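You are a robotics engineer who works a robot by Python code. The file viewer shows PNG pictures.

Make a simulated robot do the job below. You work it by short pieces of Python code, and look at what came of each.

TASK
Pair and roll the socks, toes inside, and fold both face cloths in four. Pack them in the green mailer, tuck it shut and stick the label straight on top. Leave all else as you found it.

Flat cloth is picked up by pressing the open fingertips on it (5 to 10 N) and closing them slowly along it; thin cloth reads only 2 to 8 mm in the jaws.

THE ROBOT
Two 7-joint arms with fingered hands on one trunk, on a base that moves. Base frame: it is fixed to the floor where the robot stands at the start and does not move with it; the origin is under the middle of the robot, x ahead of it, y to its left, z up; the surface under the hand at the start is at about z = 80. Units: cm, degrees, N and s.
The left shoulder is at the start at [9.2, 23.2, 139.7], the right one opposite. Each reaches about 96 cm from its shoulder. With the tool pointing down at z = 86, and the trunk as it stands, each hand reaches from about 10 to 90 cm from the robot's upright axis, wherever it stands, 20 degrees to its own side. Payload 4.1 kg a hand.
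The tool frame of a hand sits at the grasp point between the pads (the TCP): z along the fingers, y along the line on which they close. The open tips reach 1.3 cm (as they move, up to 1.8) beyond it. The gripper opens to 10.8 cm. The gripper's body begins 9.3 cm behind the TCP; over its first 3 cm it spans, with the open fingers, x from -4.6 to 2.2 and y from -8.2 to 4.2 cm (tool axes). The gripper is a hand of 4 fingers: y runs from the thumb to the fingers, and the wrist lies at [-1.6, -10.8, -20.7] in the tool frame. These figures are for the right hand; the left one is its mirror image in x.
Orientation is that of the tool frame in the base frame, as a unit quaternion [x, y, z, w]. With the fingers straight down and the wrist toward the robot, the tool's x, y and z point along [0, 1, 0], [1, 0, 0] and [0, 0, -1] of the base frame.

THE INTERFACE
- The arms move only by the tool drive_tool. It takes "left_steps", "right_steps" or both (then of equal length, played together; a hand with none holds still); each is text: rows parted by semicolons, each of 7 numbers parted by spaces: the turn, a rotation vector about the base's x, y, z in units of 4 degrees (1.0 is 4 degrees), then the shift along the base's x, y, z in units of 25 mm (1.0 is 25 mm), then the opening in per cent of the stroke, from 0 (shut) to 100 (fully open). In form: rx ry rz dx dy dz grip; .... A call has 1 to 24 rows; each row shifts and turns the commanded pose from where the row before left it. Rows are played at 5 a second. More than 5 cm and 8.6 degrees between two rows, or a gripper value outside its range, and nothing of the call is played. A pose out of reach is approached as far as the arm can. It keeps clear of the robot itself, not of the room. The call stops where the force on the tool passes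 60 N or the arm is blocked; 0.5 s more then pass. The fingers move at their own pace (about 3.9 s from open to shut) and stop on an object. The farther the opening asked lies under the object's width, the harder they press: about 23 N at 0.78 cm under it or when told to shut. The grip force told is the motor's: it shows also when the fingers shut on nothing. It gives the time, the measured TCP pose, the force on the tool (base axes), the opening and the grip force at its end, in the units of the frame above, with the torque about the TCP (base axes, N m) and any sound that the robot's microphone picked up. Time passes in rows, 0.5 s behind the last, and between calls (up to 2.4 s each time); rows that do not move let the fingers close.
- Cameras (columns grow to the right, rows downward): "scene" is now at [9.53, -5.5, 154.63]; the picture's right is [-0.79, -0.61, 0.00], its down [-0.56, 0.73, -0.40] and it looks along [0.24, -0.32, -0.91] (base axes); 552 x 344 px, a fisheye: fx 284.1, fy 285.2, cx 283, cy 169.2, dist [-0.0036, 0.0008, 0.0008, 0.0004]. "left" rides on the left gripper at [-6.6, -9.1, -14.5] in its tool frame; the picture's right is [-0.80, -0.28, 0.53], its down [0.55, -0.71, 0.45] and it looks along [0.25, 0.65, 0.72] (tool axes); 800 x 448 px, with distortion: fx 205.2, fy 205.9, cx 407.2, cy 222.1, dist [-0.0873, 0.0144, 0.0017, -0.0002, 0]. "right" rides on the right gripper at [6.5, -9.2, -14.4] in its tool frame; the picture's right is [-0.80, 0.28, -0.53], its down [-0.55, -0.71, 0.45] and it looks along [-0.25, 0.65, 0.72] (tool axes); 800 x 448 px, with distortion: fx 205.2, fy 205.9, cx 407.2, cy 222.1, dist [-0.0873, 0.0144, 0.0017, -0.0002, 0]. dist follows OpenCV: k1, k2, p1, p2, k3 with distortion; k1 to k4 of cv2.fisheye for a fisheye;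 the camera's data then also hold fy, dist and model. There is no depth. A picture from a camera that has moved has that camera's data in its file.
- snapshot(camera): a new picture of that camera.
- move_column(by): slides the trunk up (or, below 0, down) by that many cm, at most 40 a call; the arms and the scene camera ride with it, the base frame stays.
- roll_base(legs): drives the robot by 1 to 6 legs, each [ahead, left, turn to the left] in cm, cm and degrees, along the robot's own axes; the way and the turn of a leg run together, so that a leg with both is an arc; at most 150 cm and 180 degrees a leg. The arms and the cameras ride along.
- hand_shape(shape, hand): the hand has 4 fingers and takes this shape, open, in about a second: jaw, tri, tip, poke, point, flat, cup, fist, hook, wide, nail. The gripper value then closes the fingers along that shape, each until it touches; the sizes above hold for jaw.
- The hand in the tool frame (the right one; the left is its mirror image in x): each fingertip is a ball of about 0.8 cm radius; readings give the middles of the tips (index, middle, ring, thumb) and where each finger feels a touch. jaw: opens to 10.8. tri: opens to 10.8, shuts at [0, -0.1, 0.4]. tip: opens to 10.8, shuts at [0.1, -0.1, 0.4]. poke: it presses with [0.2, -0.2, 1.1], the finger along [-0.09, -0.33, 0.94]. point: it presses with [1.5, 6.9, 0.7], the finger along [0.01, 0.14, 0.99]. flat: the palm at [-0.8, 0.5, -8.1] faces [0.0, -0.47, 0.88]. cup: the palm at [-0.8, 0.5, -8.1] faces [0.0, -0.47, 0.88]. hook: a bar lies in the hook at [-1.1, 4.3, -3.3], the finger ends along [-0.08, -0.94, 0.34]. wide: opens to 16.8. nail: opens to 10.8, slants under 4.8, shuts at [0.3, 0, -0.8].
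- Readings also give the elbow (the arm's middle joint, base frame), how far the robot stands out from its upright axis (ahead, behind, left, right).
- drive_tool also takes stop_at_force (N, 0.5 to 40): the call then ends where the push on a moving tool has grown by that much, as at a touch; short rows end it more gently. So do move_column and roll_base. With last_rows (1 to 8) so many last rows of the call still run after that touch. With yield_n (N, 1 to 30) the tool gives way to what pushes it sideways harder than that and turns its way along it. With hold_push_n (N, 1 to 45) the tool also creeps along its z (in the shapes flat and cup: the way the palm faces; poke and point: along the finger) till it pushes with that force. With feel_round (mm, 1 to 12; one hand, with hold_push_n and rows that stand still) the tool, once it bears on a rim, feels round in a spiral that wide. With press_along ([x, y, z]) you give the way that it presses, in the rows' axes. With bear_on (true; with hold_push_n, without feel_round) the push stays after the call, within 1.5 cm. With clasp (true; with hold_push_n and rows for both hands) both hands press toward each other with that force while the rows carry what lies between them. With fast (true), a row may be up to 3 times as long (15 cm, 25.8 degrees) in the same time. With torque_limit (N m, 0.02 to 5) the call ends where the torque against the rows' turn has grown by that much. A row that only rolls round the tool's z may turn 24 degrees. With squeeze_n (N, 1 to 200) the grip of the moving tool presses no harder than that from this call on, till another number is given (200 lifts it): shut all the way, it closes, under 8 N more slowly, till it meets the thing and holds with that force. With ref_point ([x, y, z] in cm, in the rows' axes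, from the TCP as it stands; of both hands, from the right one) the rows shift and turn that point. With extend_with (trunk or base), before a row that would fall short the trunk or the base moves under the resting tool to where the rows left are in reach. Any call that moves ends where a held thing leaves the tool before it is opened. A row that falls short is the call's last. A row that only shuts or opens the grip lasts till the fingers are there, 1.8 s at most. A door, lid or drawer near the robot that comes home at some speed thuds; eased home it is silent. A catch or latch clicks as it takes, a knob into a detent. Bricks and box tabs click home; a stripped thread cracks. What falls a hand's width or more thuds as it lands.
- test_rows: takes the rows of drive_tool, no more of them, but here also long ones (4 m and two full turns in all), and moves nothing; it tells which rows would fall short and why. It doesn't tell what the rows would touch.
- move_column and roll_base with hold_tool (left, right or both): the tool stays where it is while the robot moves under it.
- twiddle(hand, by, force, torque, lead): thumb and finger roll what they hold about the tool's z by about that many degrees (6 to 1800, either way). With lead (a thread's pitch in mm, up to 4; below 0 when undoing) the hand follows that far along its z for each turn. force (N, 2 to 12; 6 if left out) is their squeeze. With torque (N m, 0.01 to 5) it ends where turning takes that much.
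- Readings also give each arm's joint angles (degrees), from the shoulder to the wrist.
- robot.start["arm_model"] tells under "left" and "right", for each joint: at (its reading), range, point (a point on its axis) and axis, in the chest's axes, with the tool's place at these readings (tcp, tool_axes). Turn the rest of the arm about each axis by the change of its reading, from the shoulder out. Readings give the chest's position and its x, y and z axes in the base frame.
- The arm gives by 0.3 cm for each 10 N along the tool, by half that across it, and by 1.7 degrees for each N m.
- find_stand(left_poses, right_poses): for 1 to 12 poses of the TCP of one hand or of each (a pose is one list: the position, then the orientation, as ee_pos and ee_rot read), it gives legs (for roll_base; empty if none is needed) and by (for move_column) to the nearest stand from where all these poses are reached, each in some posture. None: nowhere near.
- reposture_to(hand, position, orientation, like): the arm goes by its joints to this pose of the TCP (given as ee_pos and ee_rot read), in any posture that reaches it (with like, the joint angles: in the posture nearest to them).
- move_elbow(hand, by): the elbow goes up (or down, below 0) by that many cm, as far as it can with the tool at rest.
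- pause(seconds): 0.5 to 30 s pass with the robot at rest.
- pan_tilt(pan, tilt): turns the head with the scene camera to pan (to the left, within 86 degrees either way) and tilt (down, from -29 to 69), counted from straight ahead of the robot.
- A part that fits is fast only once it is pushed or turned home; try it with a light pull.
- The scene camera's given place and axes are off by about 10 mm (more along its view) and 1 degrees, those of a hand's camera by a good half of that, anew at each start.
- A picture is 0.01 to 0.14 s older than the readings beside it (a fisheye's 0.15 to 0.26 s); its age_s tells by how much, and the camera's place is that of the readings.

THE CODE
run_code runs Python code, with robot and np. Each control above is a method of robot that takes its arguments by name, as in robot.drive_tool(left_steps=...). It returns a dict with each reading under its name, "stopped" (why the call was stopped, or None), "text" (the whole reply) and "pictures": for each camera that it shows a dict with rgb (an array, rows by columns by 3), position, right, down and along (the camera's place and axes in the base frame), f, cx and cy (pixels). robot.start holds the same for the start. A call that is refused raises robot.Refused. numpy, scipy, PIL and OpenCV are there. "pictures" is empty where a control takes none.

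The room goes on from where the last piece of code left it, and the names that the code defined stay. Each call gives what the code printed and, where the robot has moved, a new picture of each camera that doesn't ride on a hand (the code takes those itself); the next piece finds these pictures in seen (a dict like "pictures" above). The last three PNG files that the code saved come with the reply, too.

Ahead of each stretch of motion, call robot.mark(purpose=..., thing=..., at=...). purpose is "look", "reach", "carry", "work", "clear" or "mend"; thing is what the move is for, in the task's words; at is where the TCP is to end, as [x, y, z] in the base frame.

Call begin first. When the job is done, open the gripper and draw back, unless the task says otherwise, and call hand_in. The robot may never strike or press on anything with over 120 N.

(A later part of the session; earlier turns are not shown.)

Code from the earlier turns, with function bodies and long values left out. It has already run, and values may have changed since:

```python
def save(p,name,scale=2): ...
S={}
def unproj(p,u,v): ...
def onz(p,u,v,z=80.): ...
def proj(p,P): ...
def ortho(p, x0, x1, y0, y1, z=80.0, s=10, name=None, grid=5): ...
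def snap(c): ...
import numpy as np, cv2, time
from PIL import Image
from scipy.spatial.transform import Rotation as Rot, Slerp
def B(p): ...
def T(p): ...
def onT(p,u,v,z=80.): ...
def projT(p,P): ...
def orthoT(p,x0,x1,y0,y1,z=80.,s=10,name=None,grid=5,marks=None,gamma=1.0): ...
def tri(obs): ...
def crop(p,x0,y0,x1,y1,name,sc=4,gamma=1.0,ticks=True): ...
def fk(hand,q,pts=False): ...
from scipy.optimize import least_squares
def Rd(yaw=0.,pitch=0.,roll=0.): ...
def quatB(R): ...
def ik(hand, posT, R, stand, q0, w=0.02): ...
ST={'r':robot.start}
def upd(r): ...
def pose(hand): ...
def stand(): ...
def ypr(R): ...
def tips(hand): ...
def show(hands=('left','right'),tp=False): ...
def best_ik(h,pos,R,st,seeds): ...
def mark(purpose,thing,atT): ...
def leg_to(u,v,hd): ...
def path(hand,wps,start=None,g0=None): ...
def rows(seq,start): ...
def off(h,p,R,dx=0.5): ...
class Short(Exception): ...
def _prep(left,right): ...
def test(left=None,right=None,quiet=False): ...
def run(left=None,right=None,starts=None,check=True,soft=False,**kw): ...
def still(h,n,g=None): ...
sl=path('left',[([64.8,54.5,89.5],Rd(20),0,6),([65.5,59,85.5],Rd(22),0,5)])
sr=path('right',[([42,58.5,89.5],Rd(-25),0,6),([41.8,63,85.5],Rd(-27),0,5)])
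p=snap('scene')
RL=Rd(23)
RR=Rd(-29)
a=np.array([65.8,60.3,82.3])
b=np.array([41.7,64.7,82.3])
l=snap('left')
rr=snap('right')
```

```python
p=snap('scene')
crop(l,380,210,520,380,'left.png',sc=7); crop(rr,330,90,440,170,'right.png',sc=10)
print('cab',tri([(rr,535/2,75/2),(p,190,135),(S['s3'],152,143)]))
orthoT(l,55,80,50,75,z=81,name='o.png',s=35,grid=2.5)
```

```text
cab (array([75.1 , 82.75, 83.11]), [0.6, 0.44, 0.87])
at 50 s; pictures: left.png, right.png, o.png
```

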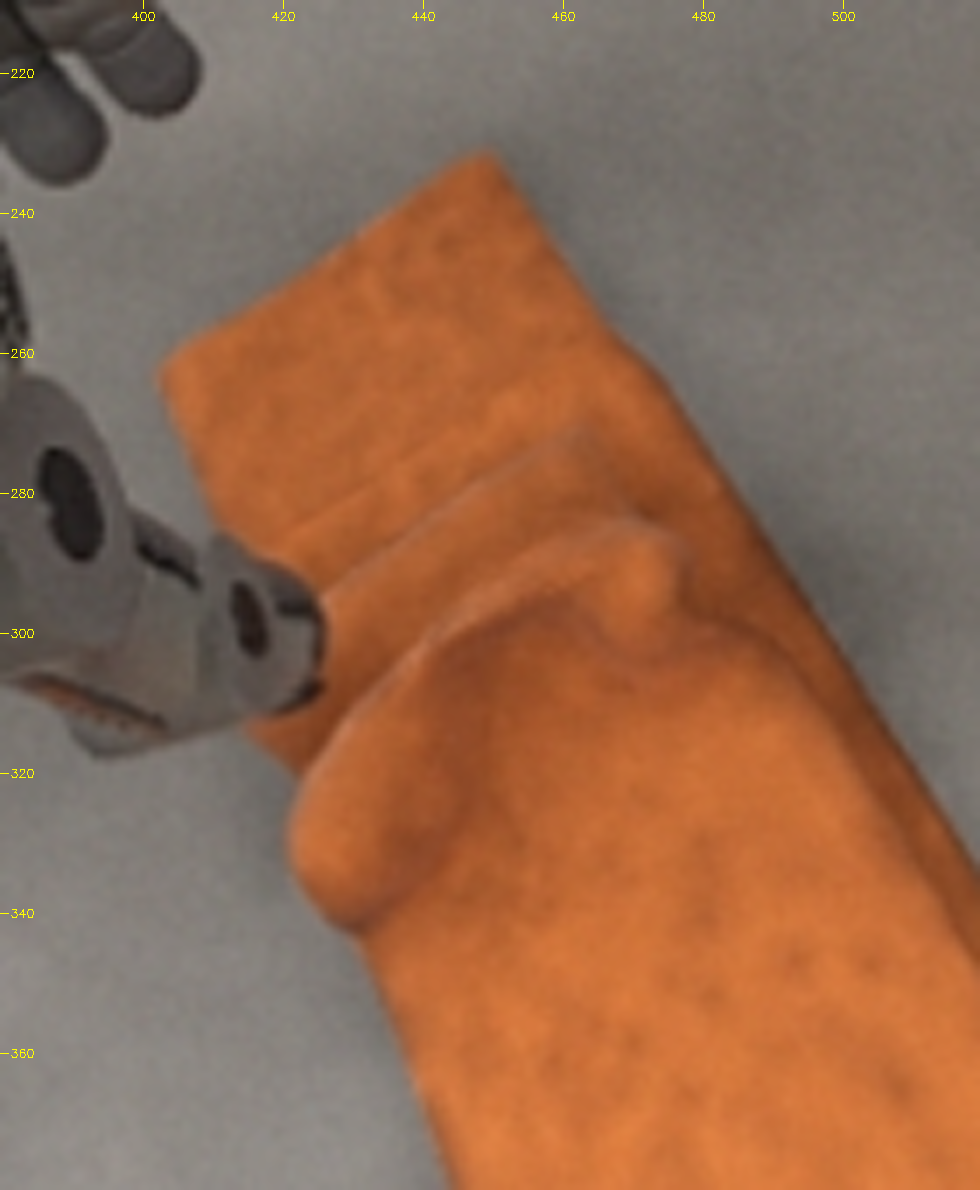

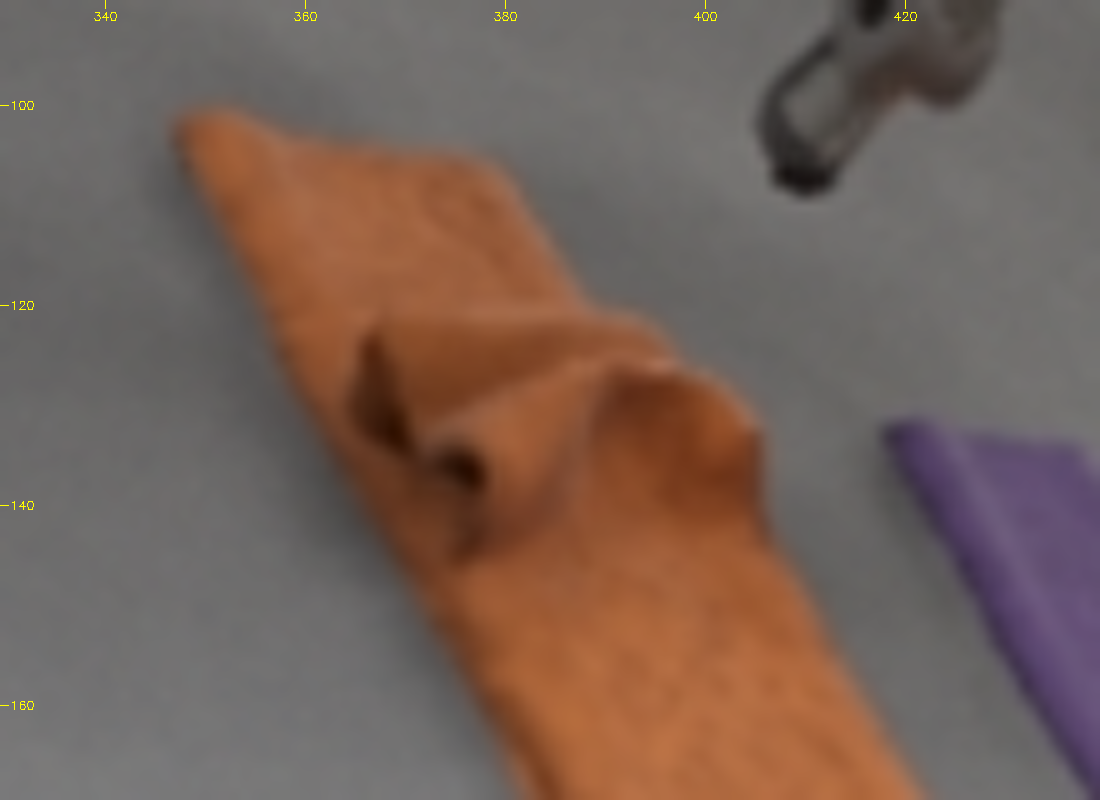

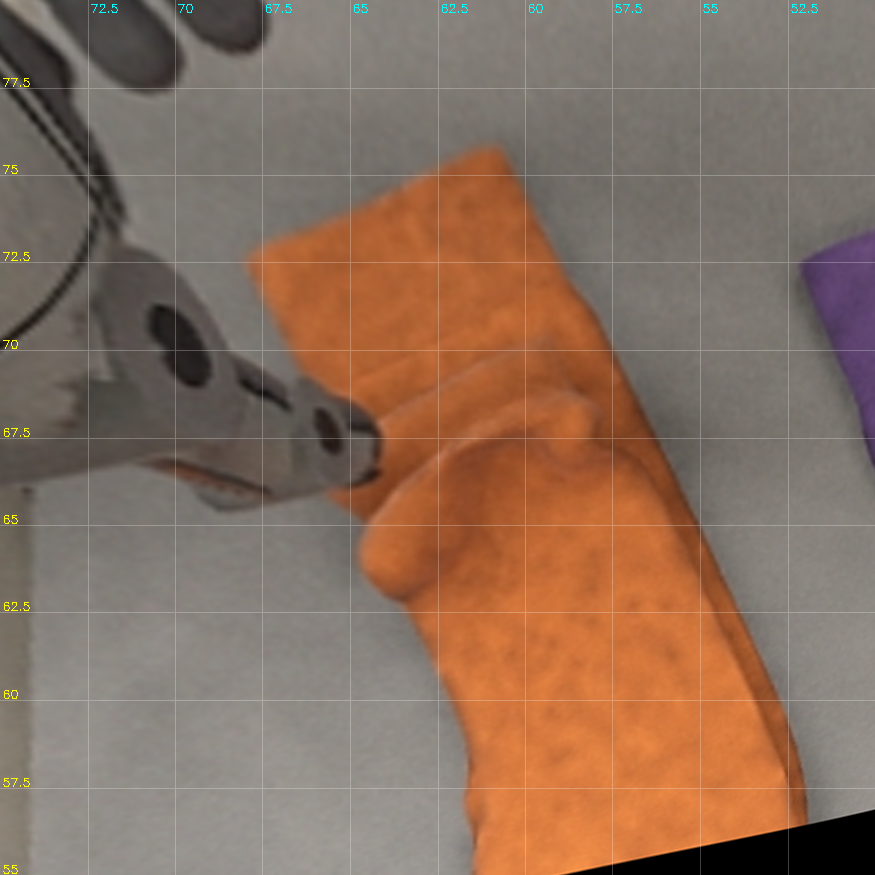

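```python
mark('work','orange sock cuff',[68.5,61.8,82])
RL=Rd(23)
a=np.array([65.3,60.0,83.4])
run(path('left',[(a+[0,0,2.5],RL,34,6),(a,RL,34,3)]))
r=run(still('left',7),check=False,hold_push_n=4); show(['left'],tp=True)
p,R=pose('left')
r=run(path('left',[(p+2.9*R[:,1],None,88,14)]),check=False,hold_push_n=4); show(['left'],tp=True)
p,R=pose('left')
run(path('left',[(p+[0,0,7],RL,88,4)]))
l=snap('left'); rr=snap('right')
crop(l,360,190,560,400,'left.png',sc=5); crop(rr,310,80,450,350,'right.png',sc=4)
```

```text
t 54.5 stopped None stand [ -0.56  51.11   0.1  136.32]
  left [65.27 59.89 82.55] ypr [23.3  0.1  0.1] F [-0.9 -0.   0. ] w 3.65 gf 0.0 q [  79.   20. -116.   67. -130.   54.  -63.]
    tips [[67.98, 60.16, 82.16], [67.24, 61.82, 82.18], [66.72, 63.49, 82.54], [62.7, 58.97, 82.24]]
   * left_mean force: [-1.0, 0.73, 0.28]
   * right_mean force: [-0.01, 1.2, -1.11]
   * left joints allow a turn about the tool's z of: [130.0, -70.0]
t 57.8 stopped None stand [ -0.62  51.09   0.1  136.32]
  left [67.94 61.02 81.46] ypr [23.3 -0.1  0.1] F [-3.5 -1.2  3. ] w 9.87 gf 0.3 q [  77.   19. -115.   59. -127.   50.  -69.]
    tips [[73.36, 62.39, 81.07], [72.77, 64.18, 81.03], [71.98, 65.76, 81.43], [62.39, 59.42, 81.18]]
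   * left joints allow a turn about the tool's z of: [110.0, -60.0]
at 60 s; pictures: scene, left.png, right.png
```

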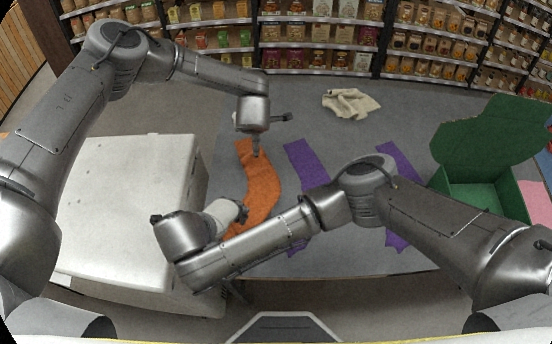

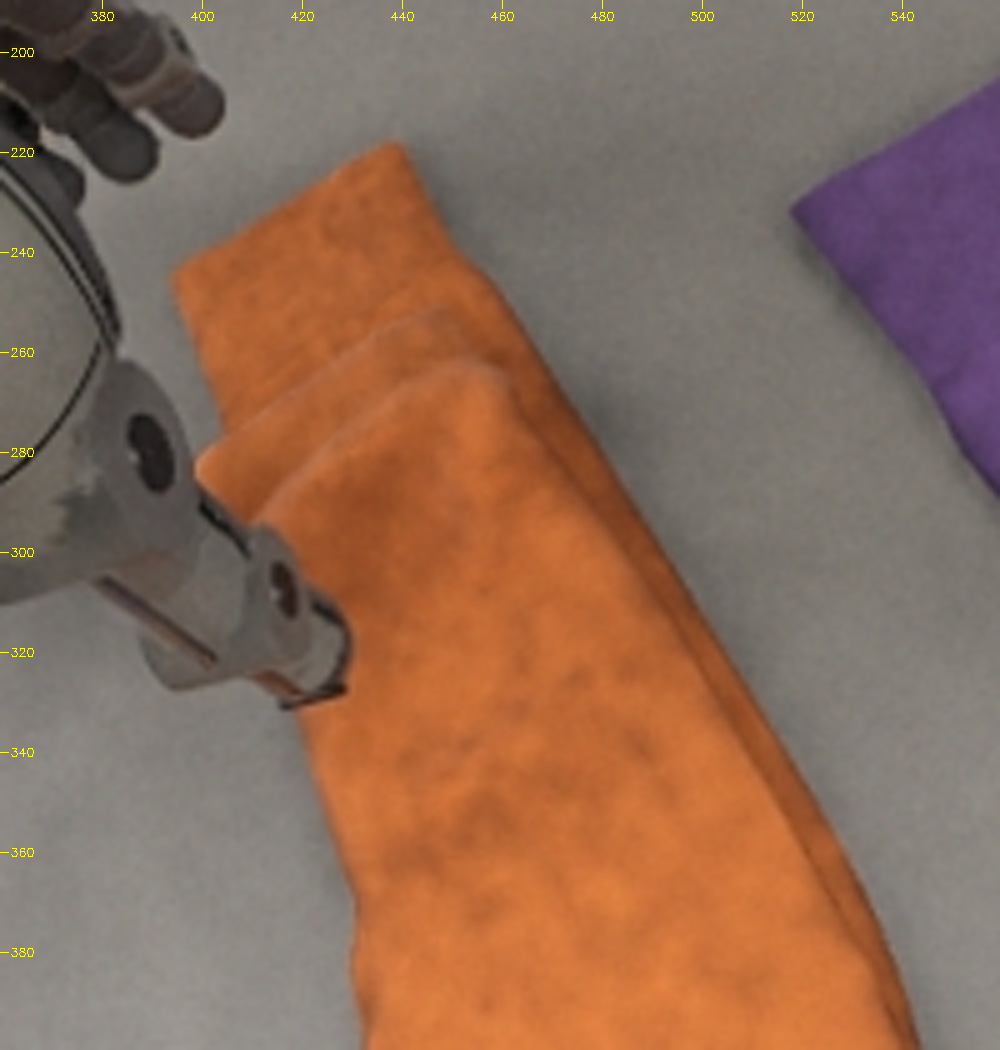

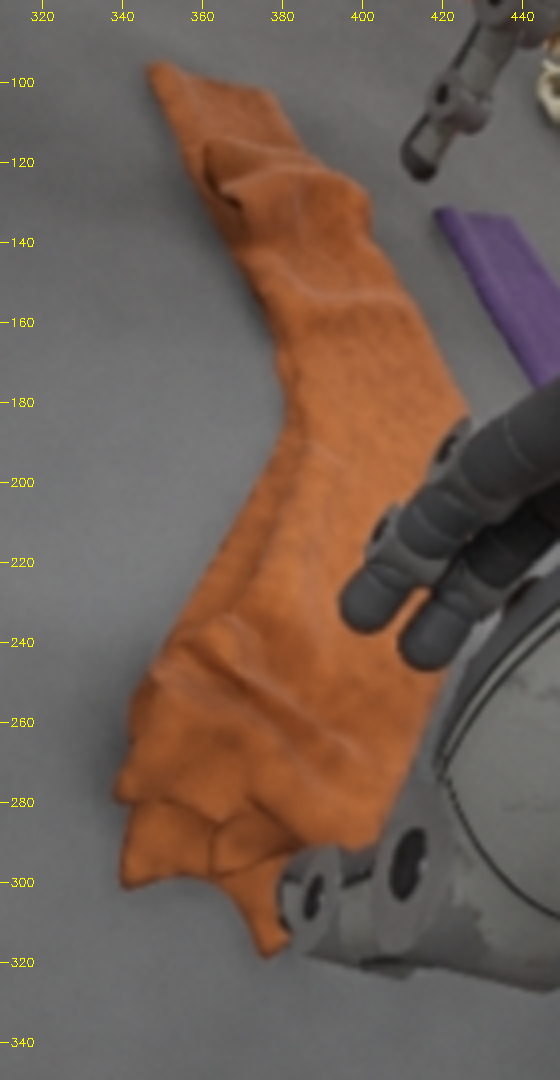

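```python
orthoT(l,55,80,50,75,z=82,name='o.png',s=35,grid=2.5)
a=np.array([66.2,60.4,81.5])
run(path('left',[(a+[0,0,3],RL,34,10),(a,RL,34,4),(a,RL,34,2)]))
show(['left'],tp=True)
p,R=pose('left')
r=run(path('left',[(p+2.4*R[:,1],None,76,12)]),check=False,hold_push_n=3); show(['left'],tp=True)
p,R=pose('left')
mark('clear','orange sock cuff',p+[0,0,8])
run(path('left',[(p+[0,0,8],RL,76,4)]))
l=snap('left'); rr=snap('right')
crop(l,360,190,560,400,'left.png',sc=5); crop(rr,310,80,450,350,'right.png',sc=4)
```

```text
t 63.2 stopped None stand [ -0.67  51.12   0.1  136.33]
  left [66.24 60.35 81.72] ypr [22.9  0.6 -0.2] F [-0.9  1.7  6.8] w 3.66 gf 0.1 q [  78.   20. -115.   64. -130.   52.  -64.]
    tips [[68.87, 60.49, 81.4], [68.22, 62.13, 81.35], [67.66, 63.88, 81.76], [63.75, 59.47, 81.34]]
   * left_mean force: [0.06, 1.46, 7.17]
   * right_mean force: [-0.09, 0.95, -1.87]
   * left joints allow a turn about the tool's z of: [120.0, -70.0]
t 66.2 stopped None stand [ -0.55  51.11   0.1  136.32]
  left [68.38 61.26 81.67] ypr [22.8  0.2 -0.2] F [-1.4 -0.1  1.6] w 8.18 gf 6.4 q [  77.   20. -115.   59. -128.   49.  -70.]
    tips [[73.16, 62.25, 81.25], [72.7, 64.06, 81.24], [71.72, 65.8, 81.71], [63.51, 59.84, 81.39]]
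   * left joints allow a turn about the tool's z of: [110.0, -60.0]
at 68 s; pictures: scene, o.png, left.png, right.png
```

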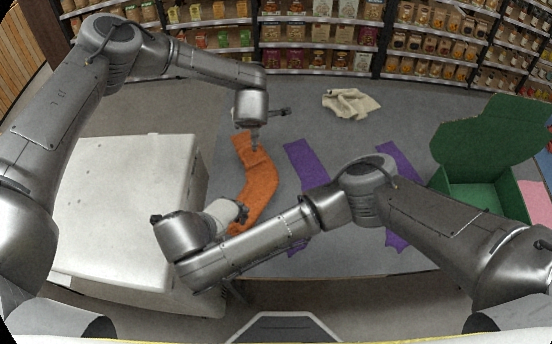

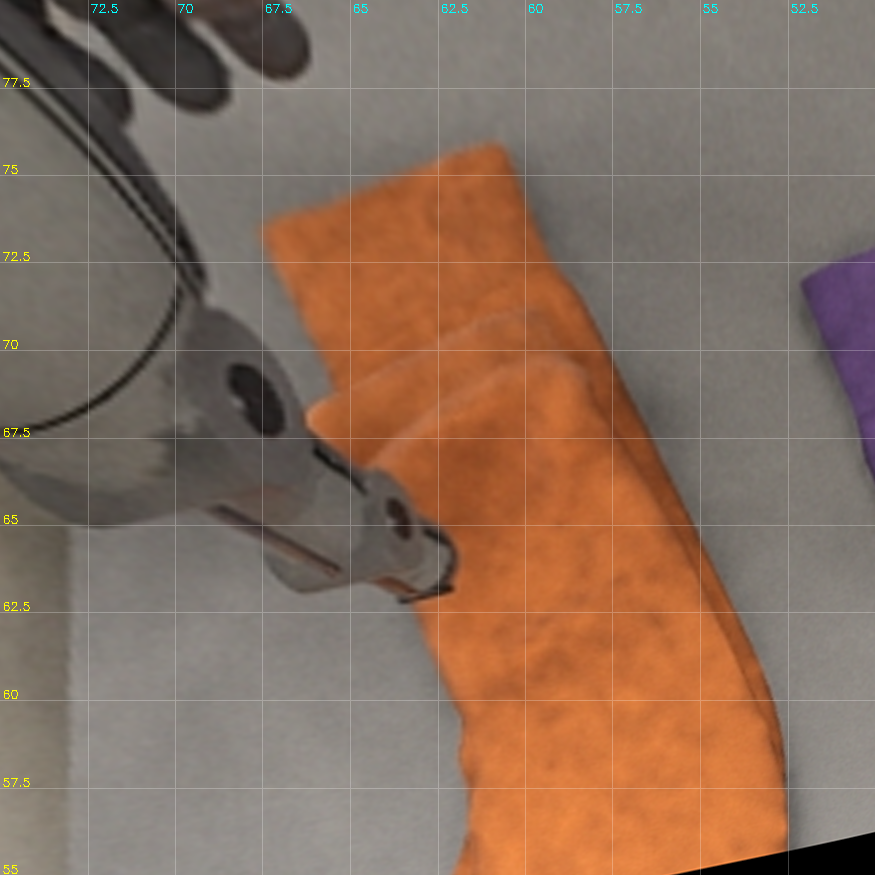

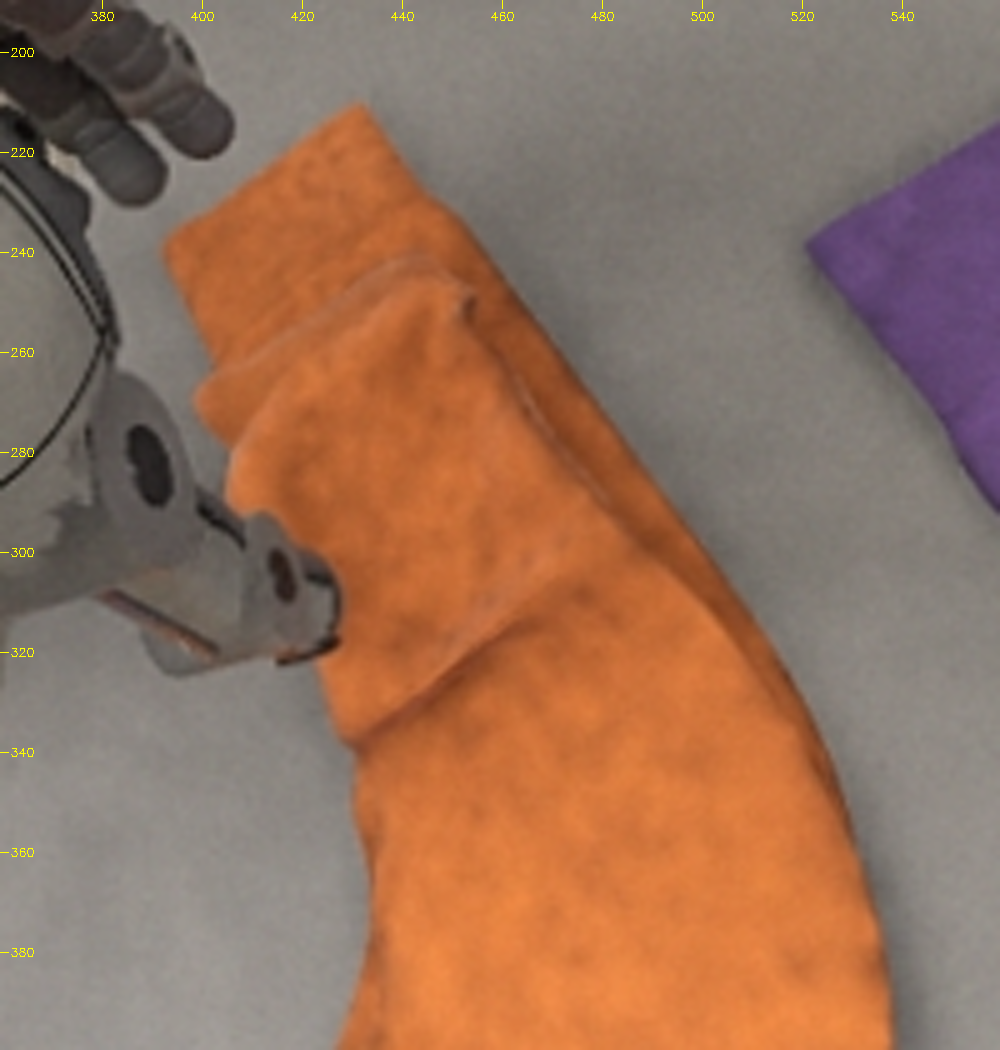

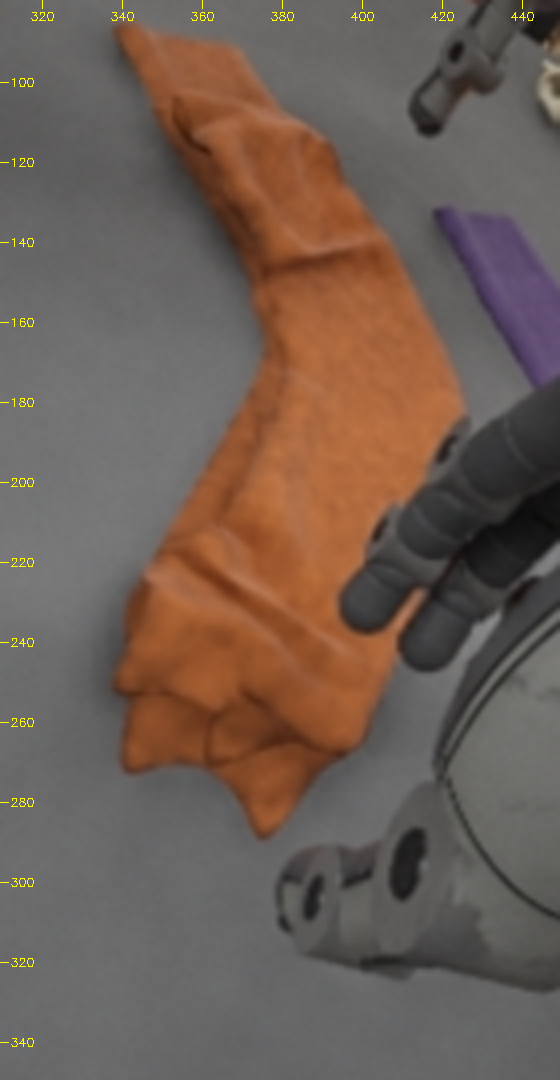

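```python
orthoT(rr,30,82,48,78,z=80.6,name='o.png',s=20,grid=2.5)
p=snap('scene'); orthoT(p,30,82,48,78,z=80.6,name='a.png',s=20,grid=2.5)
show()
st=stand(); q=ST['r']['left_joint angles']
for pos,R in [((41,67,81.5),Rd(-30,0)),((41,67,81.5),Rd(-30,30)),((45,65,83),Rd(-30,-75)),((36,70,77),Rd(-30,22)),((55,58,77),Rd(0,22)),((75,63,79),Rd(23,22)),((70,62,83),Rd(23,-70))]:
    s,e,a=ik('left',pos,R,st,q); print(pos,ypr(R),s.round(0),round(e,1),round(a,1))
```

```text
t 68.5 stopped None stand [ -0.55  51.13   0.1  136.32]
  left [68.36 61.31 89.69] ypr [22.7 -0.1 -0.2] F [-1.   0.7 -0.6] w 8.24 gf 0.0 q [  85.   26. -114.   71. -124.   54.  -70.]
  right [39.43 65.96 88.23] ypr [-28.9  -0.3  -0. ] F [-0.5  0.9 -2. ] w 4.94 gf 0.0 q [  55.   -3.  -98.   97.   28. -113.  142.]
   * left joints allow a turn about the tool's z of: [130.0, -80.0]
(41, 67, 81.5) [-30.  -0.   0.] [  27.   54.  -66.  114. -162.   48. -131.] 0.0 0.0
(41, 67, 81.5) [-30.  30.   0.] [ -12.   40.  -31.  107. -162.    8. -170.] 0.0 0.0
(45, 65, 83) [-30. -75.   0.] [  60.   18.  -93.   43.  -90.   92. -170.] 0.9 1.9
(36, 70, 77) [-30.  22.   0.] [ -15.   43.  -33.  105. -162.   10. -169.] 0.0 0.0
(55, 58, 77) [-0. 22.  0.] [  78.   -1. -145.   83. -162.   74.  -20.] 0.0 0.0
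(75, 63, 79) [23. 22.  0.] [  69.    6. -121.   38. -148.   52.  -55.] 0.0 0.0
(70, 62, 83) [ 23. -70.   0.] [  67.   13. -145.    9.   -6.   77. -159.] 8.1 12.1
at 68 s; pictures: o.png, a.png
```

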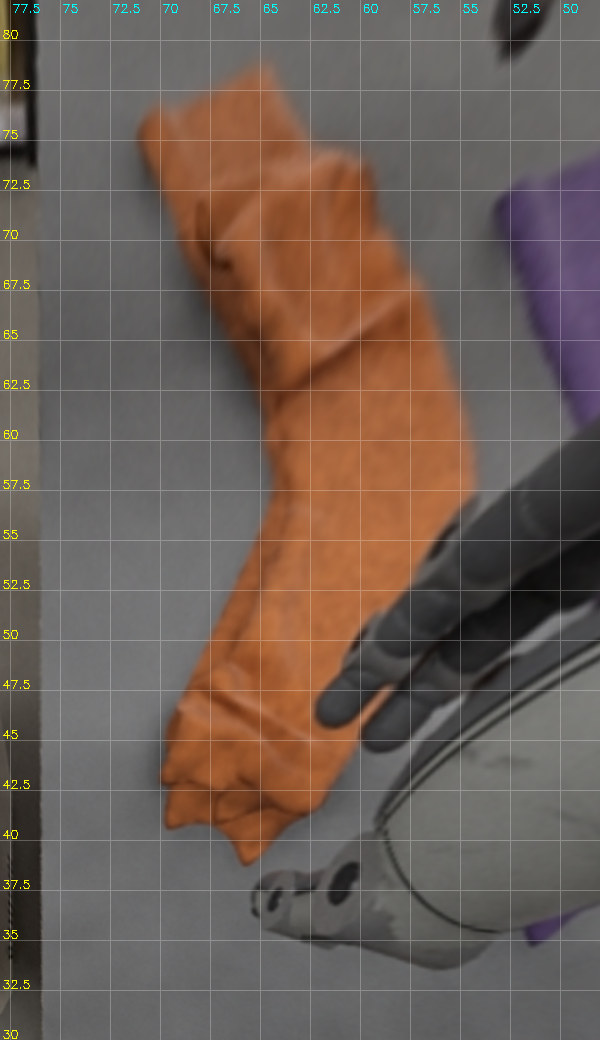

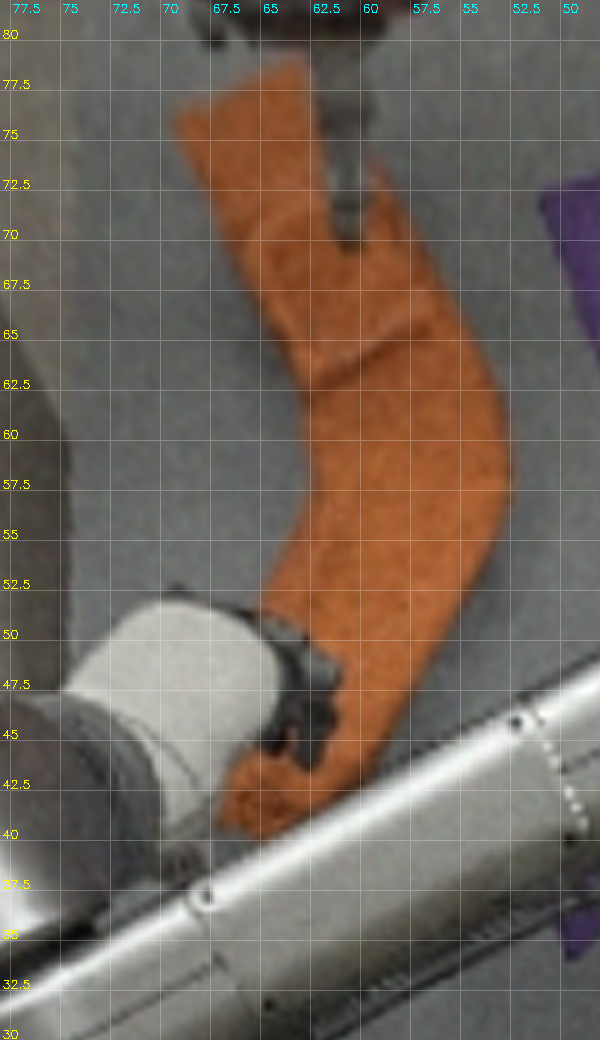

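```python
lib=r'''
ALL=globals().get('ALL',[])
CAL=globals().get('CAL',{'scene':np.zeros(6),'left':np.zeros(6),'right':np.zeros(6)})
def corr(p,x=None):
    raw=p.get('raw',p); x=CAL[raw['cam']] if x is None else x
    M=np.stack([raw['right'],raw['down'],raw['along']],1); U,_,Vt=np.linalg.svd(M); M=U@Vt
    M2=M@Rot.from_rotvec(np.radians(x[:3])).as_matrix()
    q=dict(raw); q['raw']=raw; q['position']=raw['position']+M@x[3:]; q['right'],q['down'],q['along']=M2.T
    return q
def snap(c):
    p=robot.snapshot(camera=c)['pictures'][c]; p=dict(p); p['cam']=c; p['state']=ST['r']; ALL.append(p); return corr(p)
def camrays(p,uv):
    uv=np.asarray(uv,float)
    if p.get('model')=='fisheye':
        xn=(uv[:,0]-p['cx'])/p['f']; yn=(uv[:,1]-p['cy'])/p['fy']; rd=np.hypot(xn,yn); k=p['dist']; th=rd.copy()
        for _ in range(20): th=rd/(1+k[0]*th**2+k[1]*th**4+k[2]*th**6+k[3]*th**8)
        s=np.sin(th)/np.maximum(rd,1e-9); d=np.stack([xn*s,yn*s,np.cos(th)],1)
    else:
        K=np.array([[p['f'],0,p['cx']],[0,p['fy'],p['cy']],[0,0,1.]])
        q=cv2.undistortPointsIter(uv[:,None,:],K,np.array(p['dist']),None,None,(cv2.TERM_CRITERIA_COUNT,100,1e-9))[:,0]
        d=np.concatenate([q,np.ones((len(q),1))],1)
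    return d/np.linalg.norm(d,axis=1,keepdims=True)
def virt(p,dirT,f=400,w=900,h=700,up=(0,0,1.),name=None):
    a=B(dirT); a=a/np.linalg.norm(a); r=np.cross(a,B(up)); r/=np.linalg.norm(r); d=np.cross(a,r)
    X,Y=np.meshgrid((np.arange(w)-w/2)/f,(np.arange(h)-h/2)/f)
    P=np.array(p['position'])+100*(X[...,None]*r+Y[...,None]*d+a)
    uv=proj(p,P.reshape(-1,3)).reshape(h,w,2).astype(np.float32)
    im=cv2.remap(p['rgb'],uv[...,0],uv[...,1],cv2.INTER_CUBIC)
    if name: Image.fromarray(im).save(name)
    return im,uv
_sift=cv2.SIFT_create(contrastThreshold=0.02)
def feats(p):
    if 'ft' in p: return p['ft']
    U=[];D=[]
    for dr in [(1,0,-0.35),(1,-1.2,-0.5),(1,1.2,-0.5)]:
        im,uv=virt(p,dr,f=330,w=640,h=560)
        ok=((uv[...,0]>3)&(uv[...,0]<p['rgb'].shape[1]-4)&(uv[...,1]>3)&(uv[...,1]<p['rgb'].shape[0]-4)).astype(np.uint8)
        ok=cv2.erode(ok,np.ones((9,9)))
        k,d=_sift.detectAndCompute(cv2.cvtColor(im,cv2.COLOR_RGB2GRAY),ok)
        if d is None: continue
        pt=np.array([x.pt for x in k],np.float32)
        U.append(np.stack([cv2.remap(uv[...,i].copy(),pt[:,:1],pt[:,1:],cv2.INTER_LINEAR)[:,0] for i in (0,1)],1)); D.append(d)
    if not U: p['ft']=None; return None
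    U=np.concatenate(U); D=np.concatenate(D); p['ft']=(U,D,camrays(p,U)); return p['ft']
def Mof(p): return np.stack([p['right'],p['down'],p['along']],1)
def epi(a,b,ra,rb):
    da=ra@Mof(a).T; db=rb@Mof(b).T; t=np.array(b['position'])-np.array(a['position']); t=t/np.linalg.norm(t)
    na=np.cross(t,da); nb=np.cross(t,db)
    return np.degrees(np.einsum('ij,ij->i',na,db)/np.sqrt(0.5*((na**2).sum(1)+(nb**2).sum(1))+1e-4))
'''
open('lib5.py','w').write(lib); exec(lib)
for k,c in [('scene','scene'),('left','left'),('right','right'),('s1','scene'),('s2','scene'),('s3','scene'),('l3','left'),('r3','right')]:
    S[k]=dict(S[k]); S[k]['cam']=c; ALL.append(S[k])
for c in ('scene','left','right'): snap(c)
def matches(ims):
    out=[]; bf=cv2.BFMatcher()
    for i in range(len(ims)):
        for j in range(i+1,len(ims)):
            a,b=ims[i],ims[j]; fa,fb=feats(a),feats(b)
            if fa is None or fb is None: continue
            if np.linalg.norm(a['position']-b['position'])<3: continue
            m=[x for x,y in bf.knnMatch(fa[1],fb[1],k=2) if x.distance<0.8*y.distance]
            if len(m)<8: continue
            ra=fa[2][[x.queryIdx for x in m]]; rb=fb[2][[x.trainIdx for x in m]]
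            e=epi(corr(a),corr(b),ra,rb); ok=abs(e)<3.5
            if ok.sum()<8: continue
            med=np.median(e[ok]); ok&=abs(e-med)<1.0
            if ok.sum()>=8: out.append((a,b,ra[ok],rb[ok]))
    return out
MT=matches(ALL)
for a,b,ra,rb in MT:
    e=epi(corr(a),corr(b),ra,rb); print(a['cam'],b['cam'],len(e),np.median(e).round(2),e.std().round(2),end=' | ')
```

```text
scene left 105 -0.39 0.28 | scene scene 141 -0.15 0.22 | scene scene 182 -0.02 0.25 | scene scene 45 0.04 0.21 | scene left 63 -0.39 0.2 | scene right 13 -1.06 0.39 | scene scene 56 0.0 0.19 | scene left 38 -0.32 0.23 | scene right 19 -0.49 0.17 | left scene 145 -0.49 0.25 | left scene 144 -0.46 0.25 | left scene 90 -0.17 0.33 | left left 461 -0.07 0.21 | left right 36 -0.89 0.23 | left scene 108 0.04 0.24 | left left 303 0.07 0.25 | left right 46 -0.03 0.25 | right right 13 -0.67 0.42 | scene scene 245 -0.22 0.28 | scene scene 193 0.14 0.18 | scene left 137 -0.34 0.23 | scene right 8 -1.14 0.27 | scene scene 214 0.11 0.19 | scene left 33 -0.31 0.22 | scene right 26 -0.52 0.3 | scene scene 248 -0.09 0.21 | scene left 165 -0.49 0.21 | scene right 14 -1.14 0.39 | scene scene 207 -0.09 0.25 | scene left 43 -0.39 0.17 | scene right 51 -0.78 0.3 | scene left 89 -0.47 0.13 | scene scene 316 -0.01 0.22 | scene left 37 -0.08 0.23 | scene right 26 -0.87 0.26 | left right 39 -1.09 0.39 | left scene 155 -0.08 0.41 | left left 138 0.06 0.26 | left right 47 -0.06 0.38 | right scene 9 -0.85 0.23 | right left 35 -0.46 0.33 | right right 17 0.3 0.23 | scene left 34 -0.52 0.21 | scene right 29 -1.02 0.22 | left right 31 -0.11 0.19 |
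at 68 s; pictures: none, as the robot has not moved
```

```python
lib=r'''
def calib(MT,extra=None):
    names=['scene','left','right']
    def f(x):
        X={n:x[6*i:6*i+6] for i,n in enumerate(names)}; cache={}
        def c(p):
            if id(p) not in cache: cache[id(p)]=corr(p,X[p['cam']])
            return cache[id(p)]
        res=[]
        for a,b,ra,rb in MT:
            e=epi(c(a),c(b),ra,rb)/0.2; e=np.sign(e)*np.sqrt(np.log1p(e**2))
            res.append(e*min(1,np.sqrt(25/len(e))))
        for n in names:
            s=1.0 if n=='scene' else 0.6
            res.append(X[n]/s)
        for (p,P,uv,sg) in (extra or []):
            res.append((projT(c(p),P)[0]-uv)/sg)
        return np.concatenate(res)
    s=least_squares(f,np.concatenate([CAL[n] for n in names]))
    for i,n in enumerate(names): CAL[n]=s.x[6*i:6*i+6]; print(n,CAL[n])
def overlay(p,P,box,name,sc=6,rad=None,gamma=0.8):
    x0,y0,x1,y1=box; crop(p,x0,y0,x1,y1,name,sc=sc,gamma=gamma); im=np.array(Image.open(name))
    for Q,(u,v) in zip(P,projT(p,P)):
        c=(int((u-x0+0.5)*sc),int((v-y0+0.5)*sc))
        if abs(c[0])>1e4 or abs(c[1])>1e4: continue
        cv2.circle(im,c,2,(255,0,0),-1)
        if rad: cv2.circle(im,c,int(rad*p['f']/np.linalg.norm(B(Q)-p['position'])*sc),(0,255,0),1)
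    Image.fromarray(im).save(name)
'''
open('lib6.py','w').write(lib); exec(lib)
calib(MT)
print(np.median(abs(np.concatenate([epi(corr(a),corr(b),ra,rb) for a,b,ra,rb in MT]))))
l=corr(ALL[-2]); rr=corr(ALL[-1]); p=corr(ALL[-3])
overlay(l,tips('left'),(330,170,470,350),'left.png',rad=0.8)
overlay(rr,np.concatenate([tips('right'),tips('left')]),(340,20,480,350),'right.png',sc=4,rad=0.8)
ims=[orthoT(x,30,82,40,78,z=80.6,s=14,name='t.png',grid=2.5) is None or np.array(Image.open('t.png')) for x in (p,l,rr)]
Image.fromarray(np.concatenate(ims,1)).save('o.png')
import os; os.remove('t.png')
```

```text
scene [ 0.28 -0.12  0.07 -0.3   0.49  0.76]
left [-0.03  0.3   0.09  0.24  0.31 -0.69]
right [-0.49  0.68  0.93 -0.3   0.32 -0.41]
0.0663216858430449
at 68 s; pictures: left.png, right.png, o.png
```

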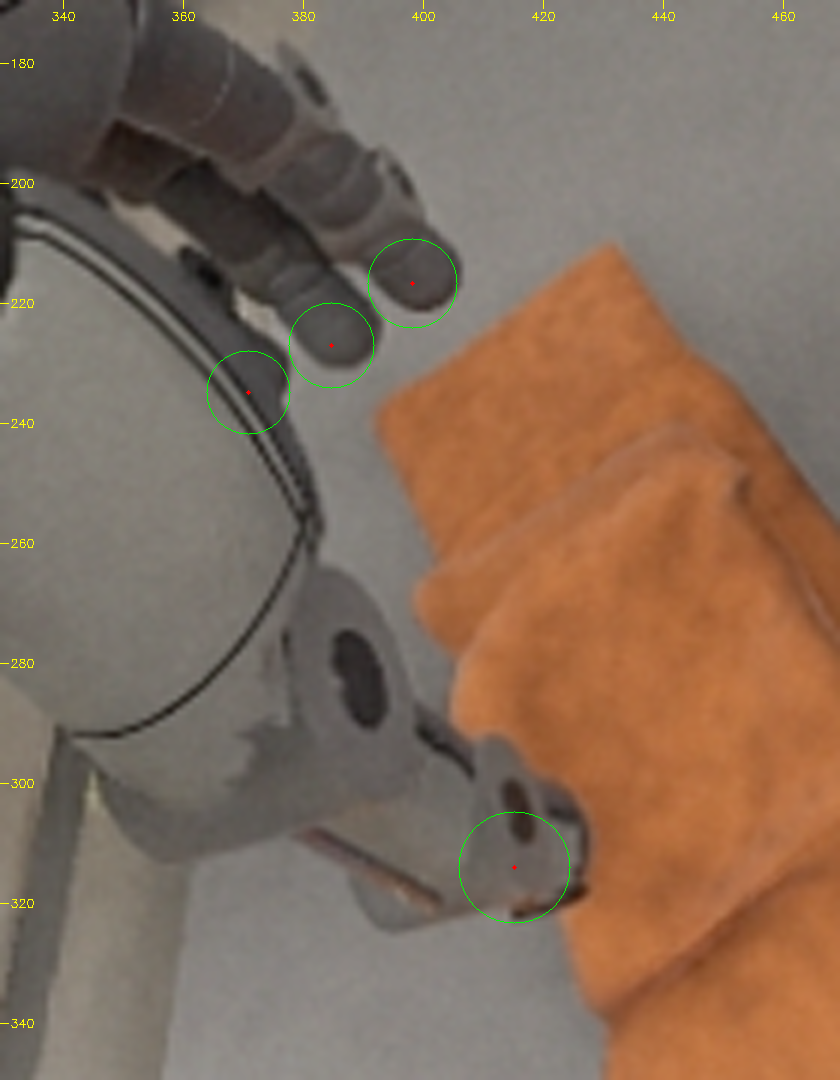

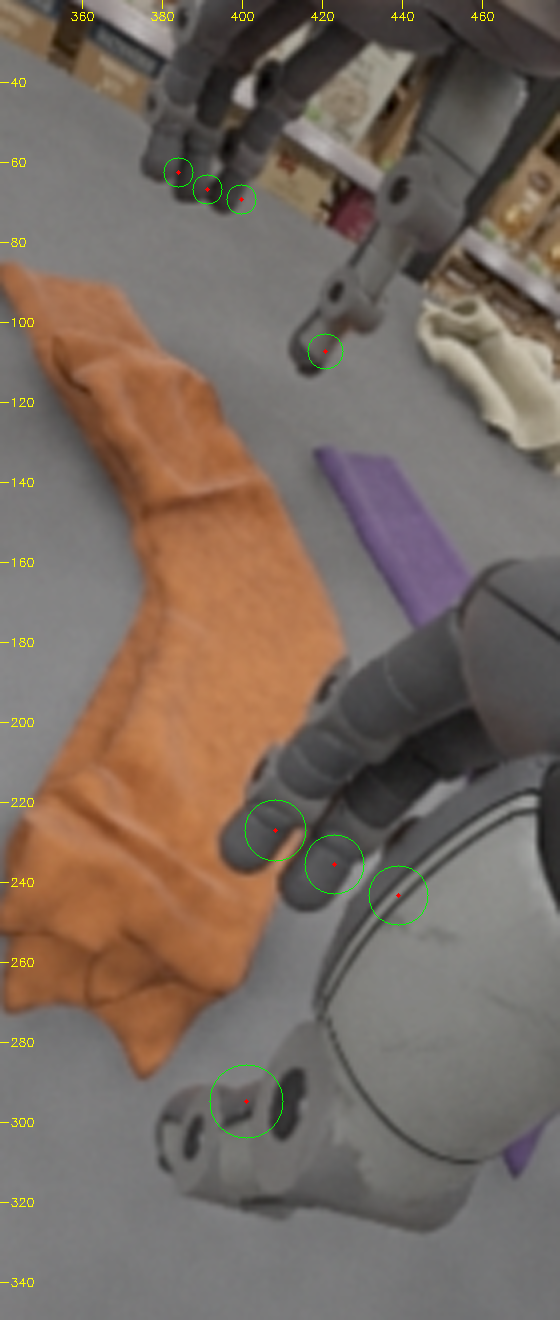

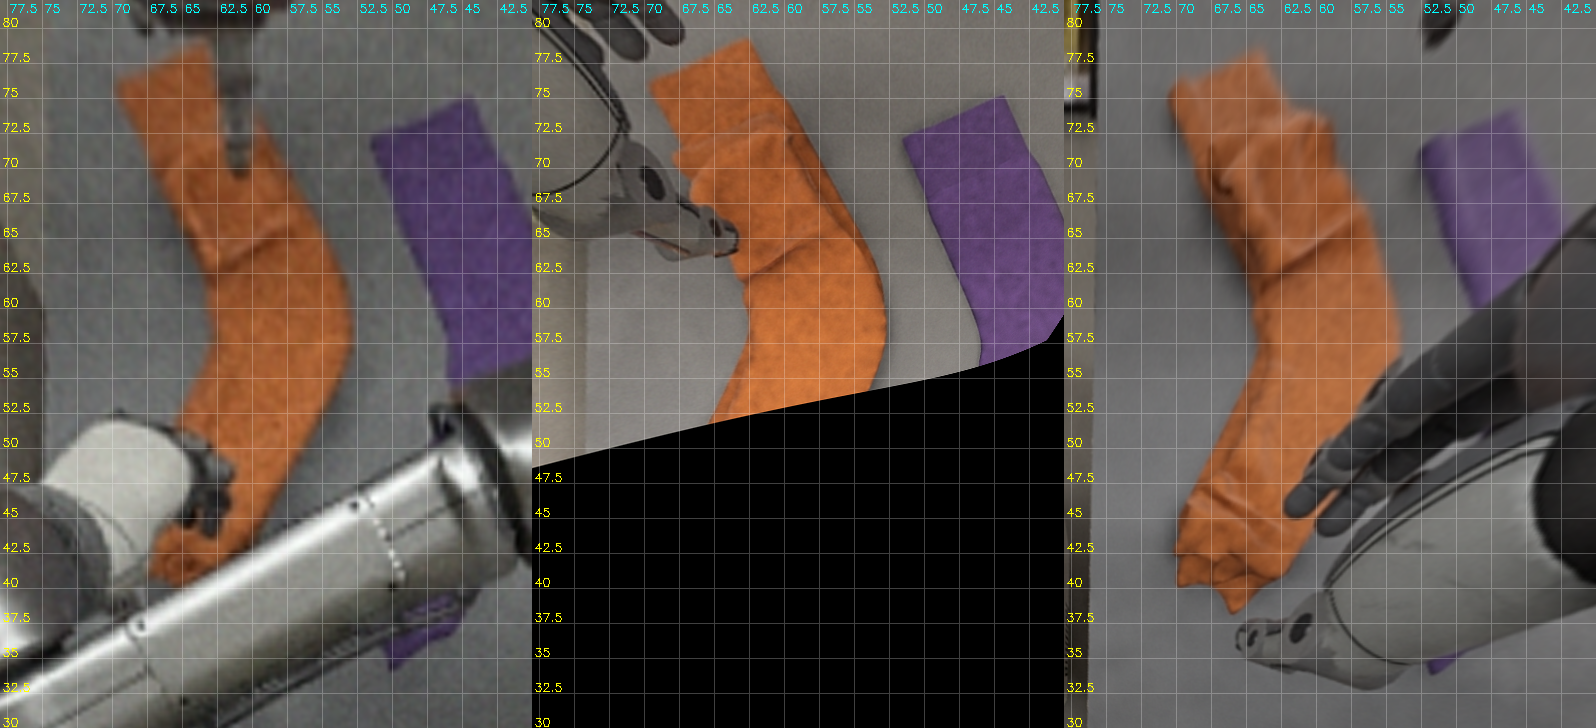

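```python
tl,tr=tips('left'),tips('right'); Lr,Rr_=ALL[-2],ALL[-1]
EX=[(Lr,tl[0],np.array([399,214]),0.7),(Lr,tl[1],np.array([385.5,224]),0.7),
    (Rr_,tr[0],np.array([401.5,230.5]),0.7),(Rr_,tr[1],np.array([416,240]),0.7),
    (Rr_,tl[2],np.array([378.5,60]),1.),(Rr_,tl[1],np.array([386,66]),1.),(Rr_,tl[0],np.array([395,69]),1.),(Rr_,tl[3],np.array([416.5,108.5]),1.)]
calib(MT,EX)
print(np.median(abs(np.concatenate([epi(corr(a),corr(b),ra,rb) for a,b,ra,rb in MT]))))
for q_,P,uv,_ in EX: print((projT(corr(q_),P)[0]-uv).round(1),end=' ')
l=corr(ALL[-2]); rr=corr(ALL[-1]); p=corr(ALL[-3])
def multi(ps,x0,x1,y0,y1,z,s,name='o.png',grid=5,marks=None,gamma=1.0):
    ims=[]
    for x in ps:
        orthoT(x,x0,x1,y0,y1,z=z,s=s,name=name,grid=grid,marks=marks,gamma=gamma); ims.append(np.array(Image.open(name)))
    Image.fromarray(np.concatenate(ims,1)).save(name)
multi((p,l,rr),30,82,40,78,80.5,14)
```

```text
scene [ 0.31 -0.07  0.11 -0.37  0.67  0.79]
left [ 0.08  0.36  0.15  0.12  0.64 -0.68]
right [-0.48  0.42  0.89  0.55  0.01  0.24]
0.06485344312722707
[ 0.1 -0.1] [-0.   0.4] [-0.8  0.3] [ 0.1 -0.5] [1.1 1.7] [1.1 0. ] [ 0.8 -0.4] [ 0.2 -1.3]
at 68 s; pictures: o.png
```

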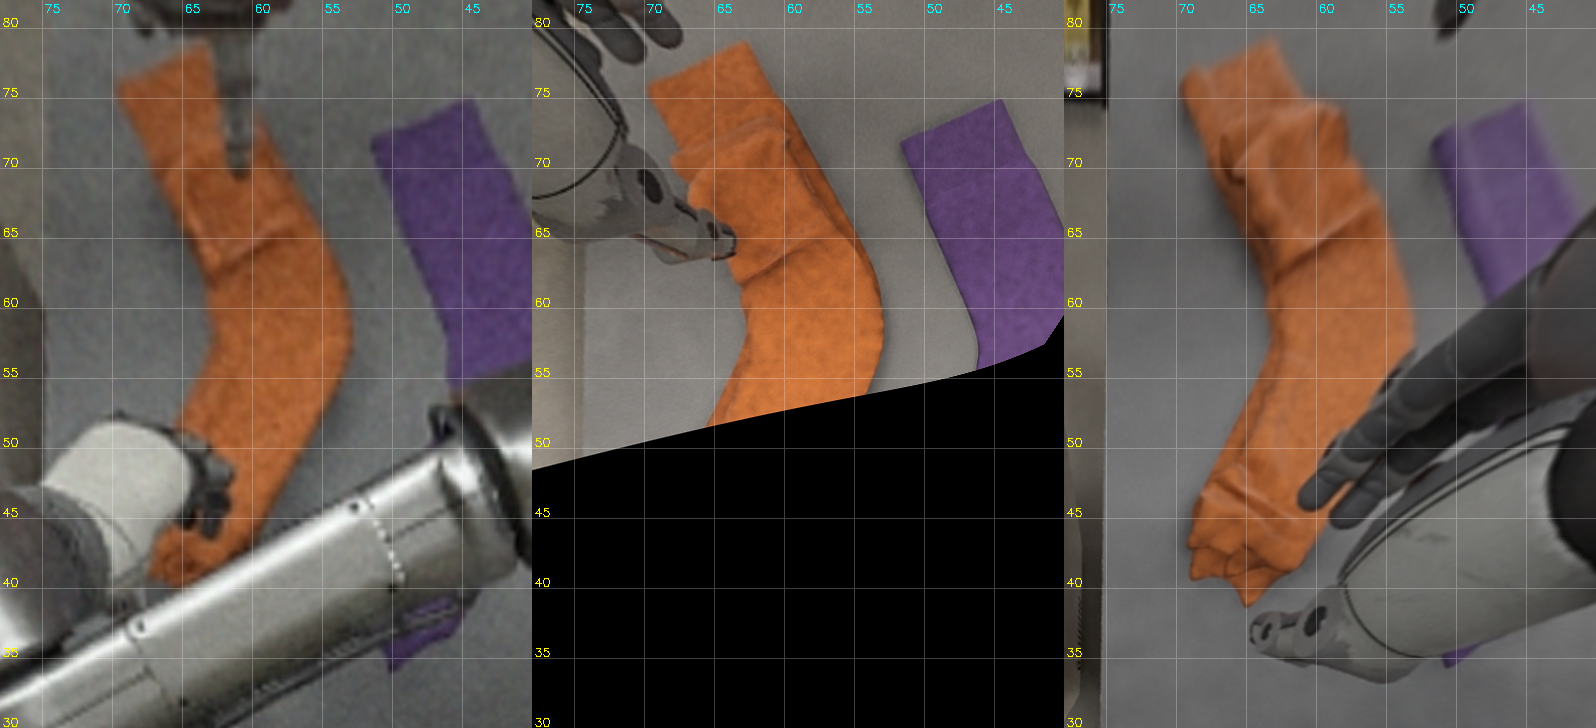

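```python
def dirv(yaw): return np.array([np.cos(np.radians(yaw)),np.sin(np.radians(yaw)),0])
Z=np.array([0,0,1.])
yw=-25; d=dirv(yw); RR=Rd(yw)
a=np.array([44.2,65.1,81.5])
b=a+2.2*d
sr=path('right',[(a+2*Z,RR,45,2),(a,RR,45,1),(b,RR,0,1),(b+1.2*d+2*Z,Rd(yw,-30),0,4),(b+2*d+1.8*Z,Rd(yw,-65),0,5),(b+7*d+6*Z,Rd(yw,-65),20,2)])
test(None,sr)
sl=path('left',[([66,64,100],Rd(10),100,2)])
test(sl,sr)
print(pose('left'))
```

```text
TEST(15 of 15 rows): right hand would fall short: row 10, 11, 12, 13, 14, 15 (row 10: the arm would meet the other arm; short by 0.2 cm and 7.0 degrees; the last pose is in reach with the trunk moved by -40.0 cm; with extend_with the robot looks for a place from which the rows are in reach)
TEST(15 of 15 rows): every row is in reach
(array([68.36, 61.31, 89.69]), array([[-0.39,  0.92,  0.  ],
       [ 0.92,  0.39, -0.  ],
       [-0.  , -0.  , -1.  ]]))
at 68 s; pictures: scene
```

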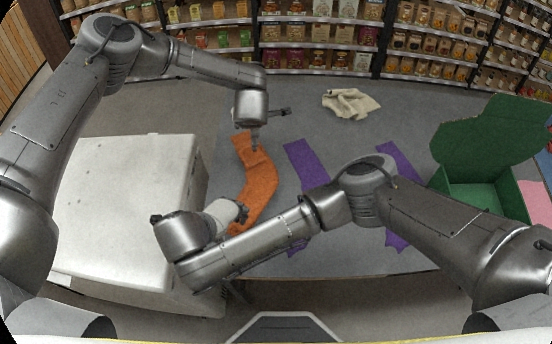

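```python
sl=path('left',[([62,74,99],Rd(5),90,5),([50,88,99],Rd(-25),100,6)])
sr=path('right',[(a+[-0.5,0.2,4],RR,45,7),(a+0.3*Z,RR,45,4)])
mark('reach','toes of the orange socks',a)
run(sl,sr)
r=run(None,still('right',6),check=False,hold_push_n=7); show(['right'],tp=True)
mark('work','orange socks',b)
p,R=pose('right')
r=run(None,path('right',[(p+2.0*d,None,0,13),(None,None,0,3)]),check=False,hold_push_n=7); show(tp=True)
l=snap('left'); rr=snap('right'); save(l,'left.png'); crop(rr,300,150,480,350,'right.png',sc=5)
```

```text
t 73.5 stopped None stand [ -0.72  51.3    0.1  136.29]
  right [44.19 65.16 81.52] ypr [-25.2   0.9   0.1] F [ 0.4 -0.   7.9] w 4.86 gf 0.0 q [  54.   -2. -103.   84.   24.  -98.  137.]
    tips [[47.42, 64.49, 81.05], [46.68, 62.85, 81.2], [46.0, 61.22, 81.54], [41.2, 66.25, 81.16]]
   * left_mean force: [-2.19, 0.11, -0.81]
   * right_mean force: [0.19, 0.53, 5.52]
   * right joints allow a turn about the tool's z of: [40.0, -200.0]
t 77.2 stopped None stand [ -0.71  51.32   0.1  136.29]
  left [49.93 88.01 98.96] ypr [-24.8   0.    0.1] F [-2.3  1.1 -0.6] w 10.58 gf 0.0 q [  90.   84. -125.  111. -135.   12. -123.]
    tips [[55.04, 84.63, 98.53], [55.93, 86.24, 98.59], [56.76, 87.95, 98.97], [44.7, 91.18, 98.75]]
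  right [45.87 64.3  81.41] ypr [-25.1   0.5   0.1] F [-0.6  1.9  5.2] w 1.07 gf 23.2 q [  54.   -0. -102.   84.   24.  -96.  136.]
    tips [[47.17, 64.45, 81.11], [46.46, 62.91, 81.06], [45.5, 61.52, 81.46], [45.48, 64.67, 81.29]]
   * left_mean force: [-1.64, 1.89, -0.57]
   * right_mean force: [-0.62, 2.18, 7.73]
   * right joints allow a turn about the tool's z of: [40.0, -200.0]
at 77 s; pictures: scene, left.png, right.png
```

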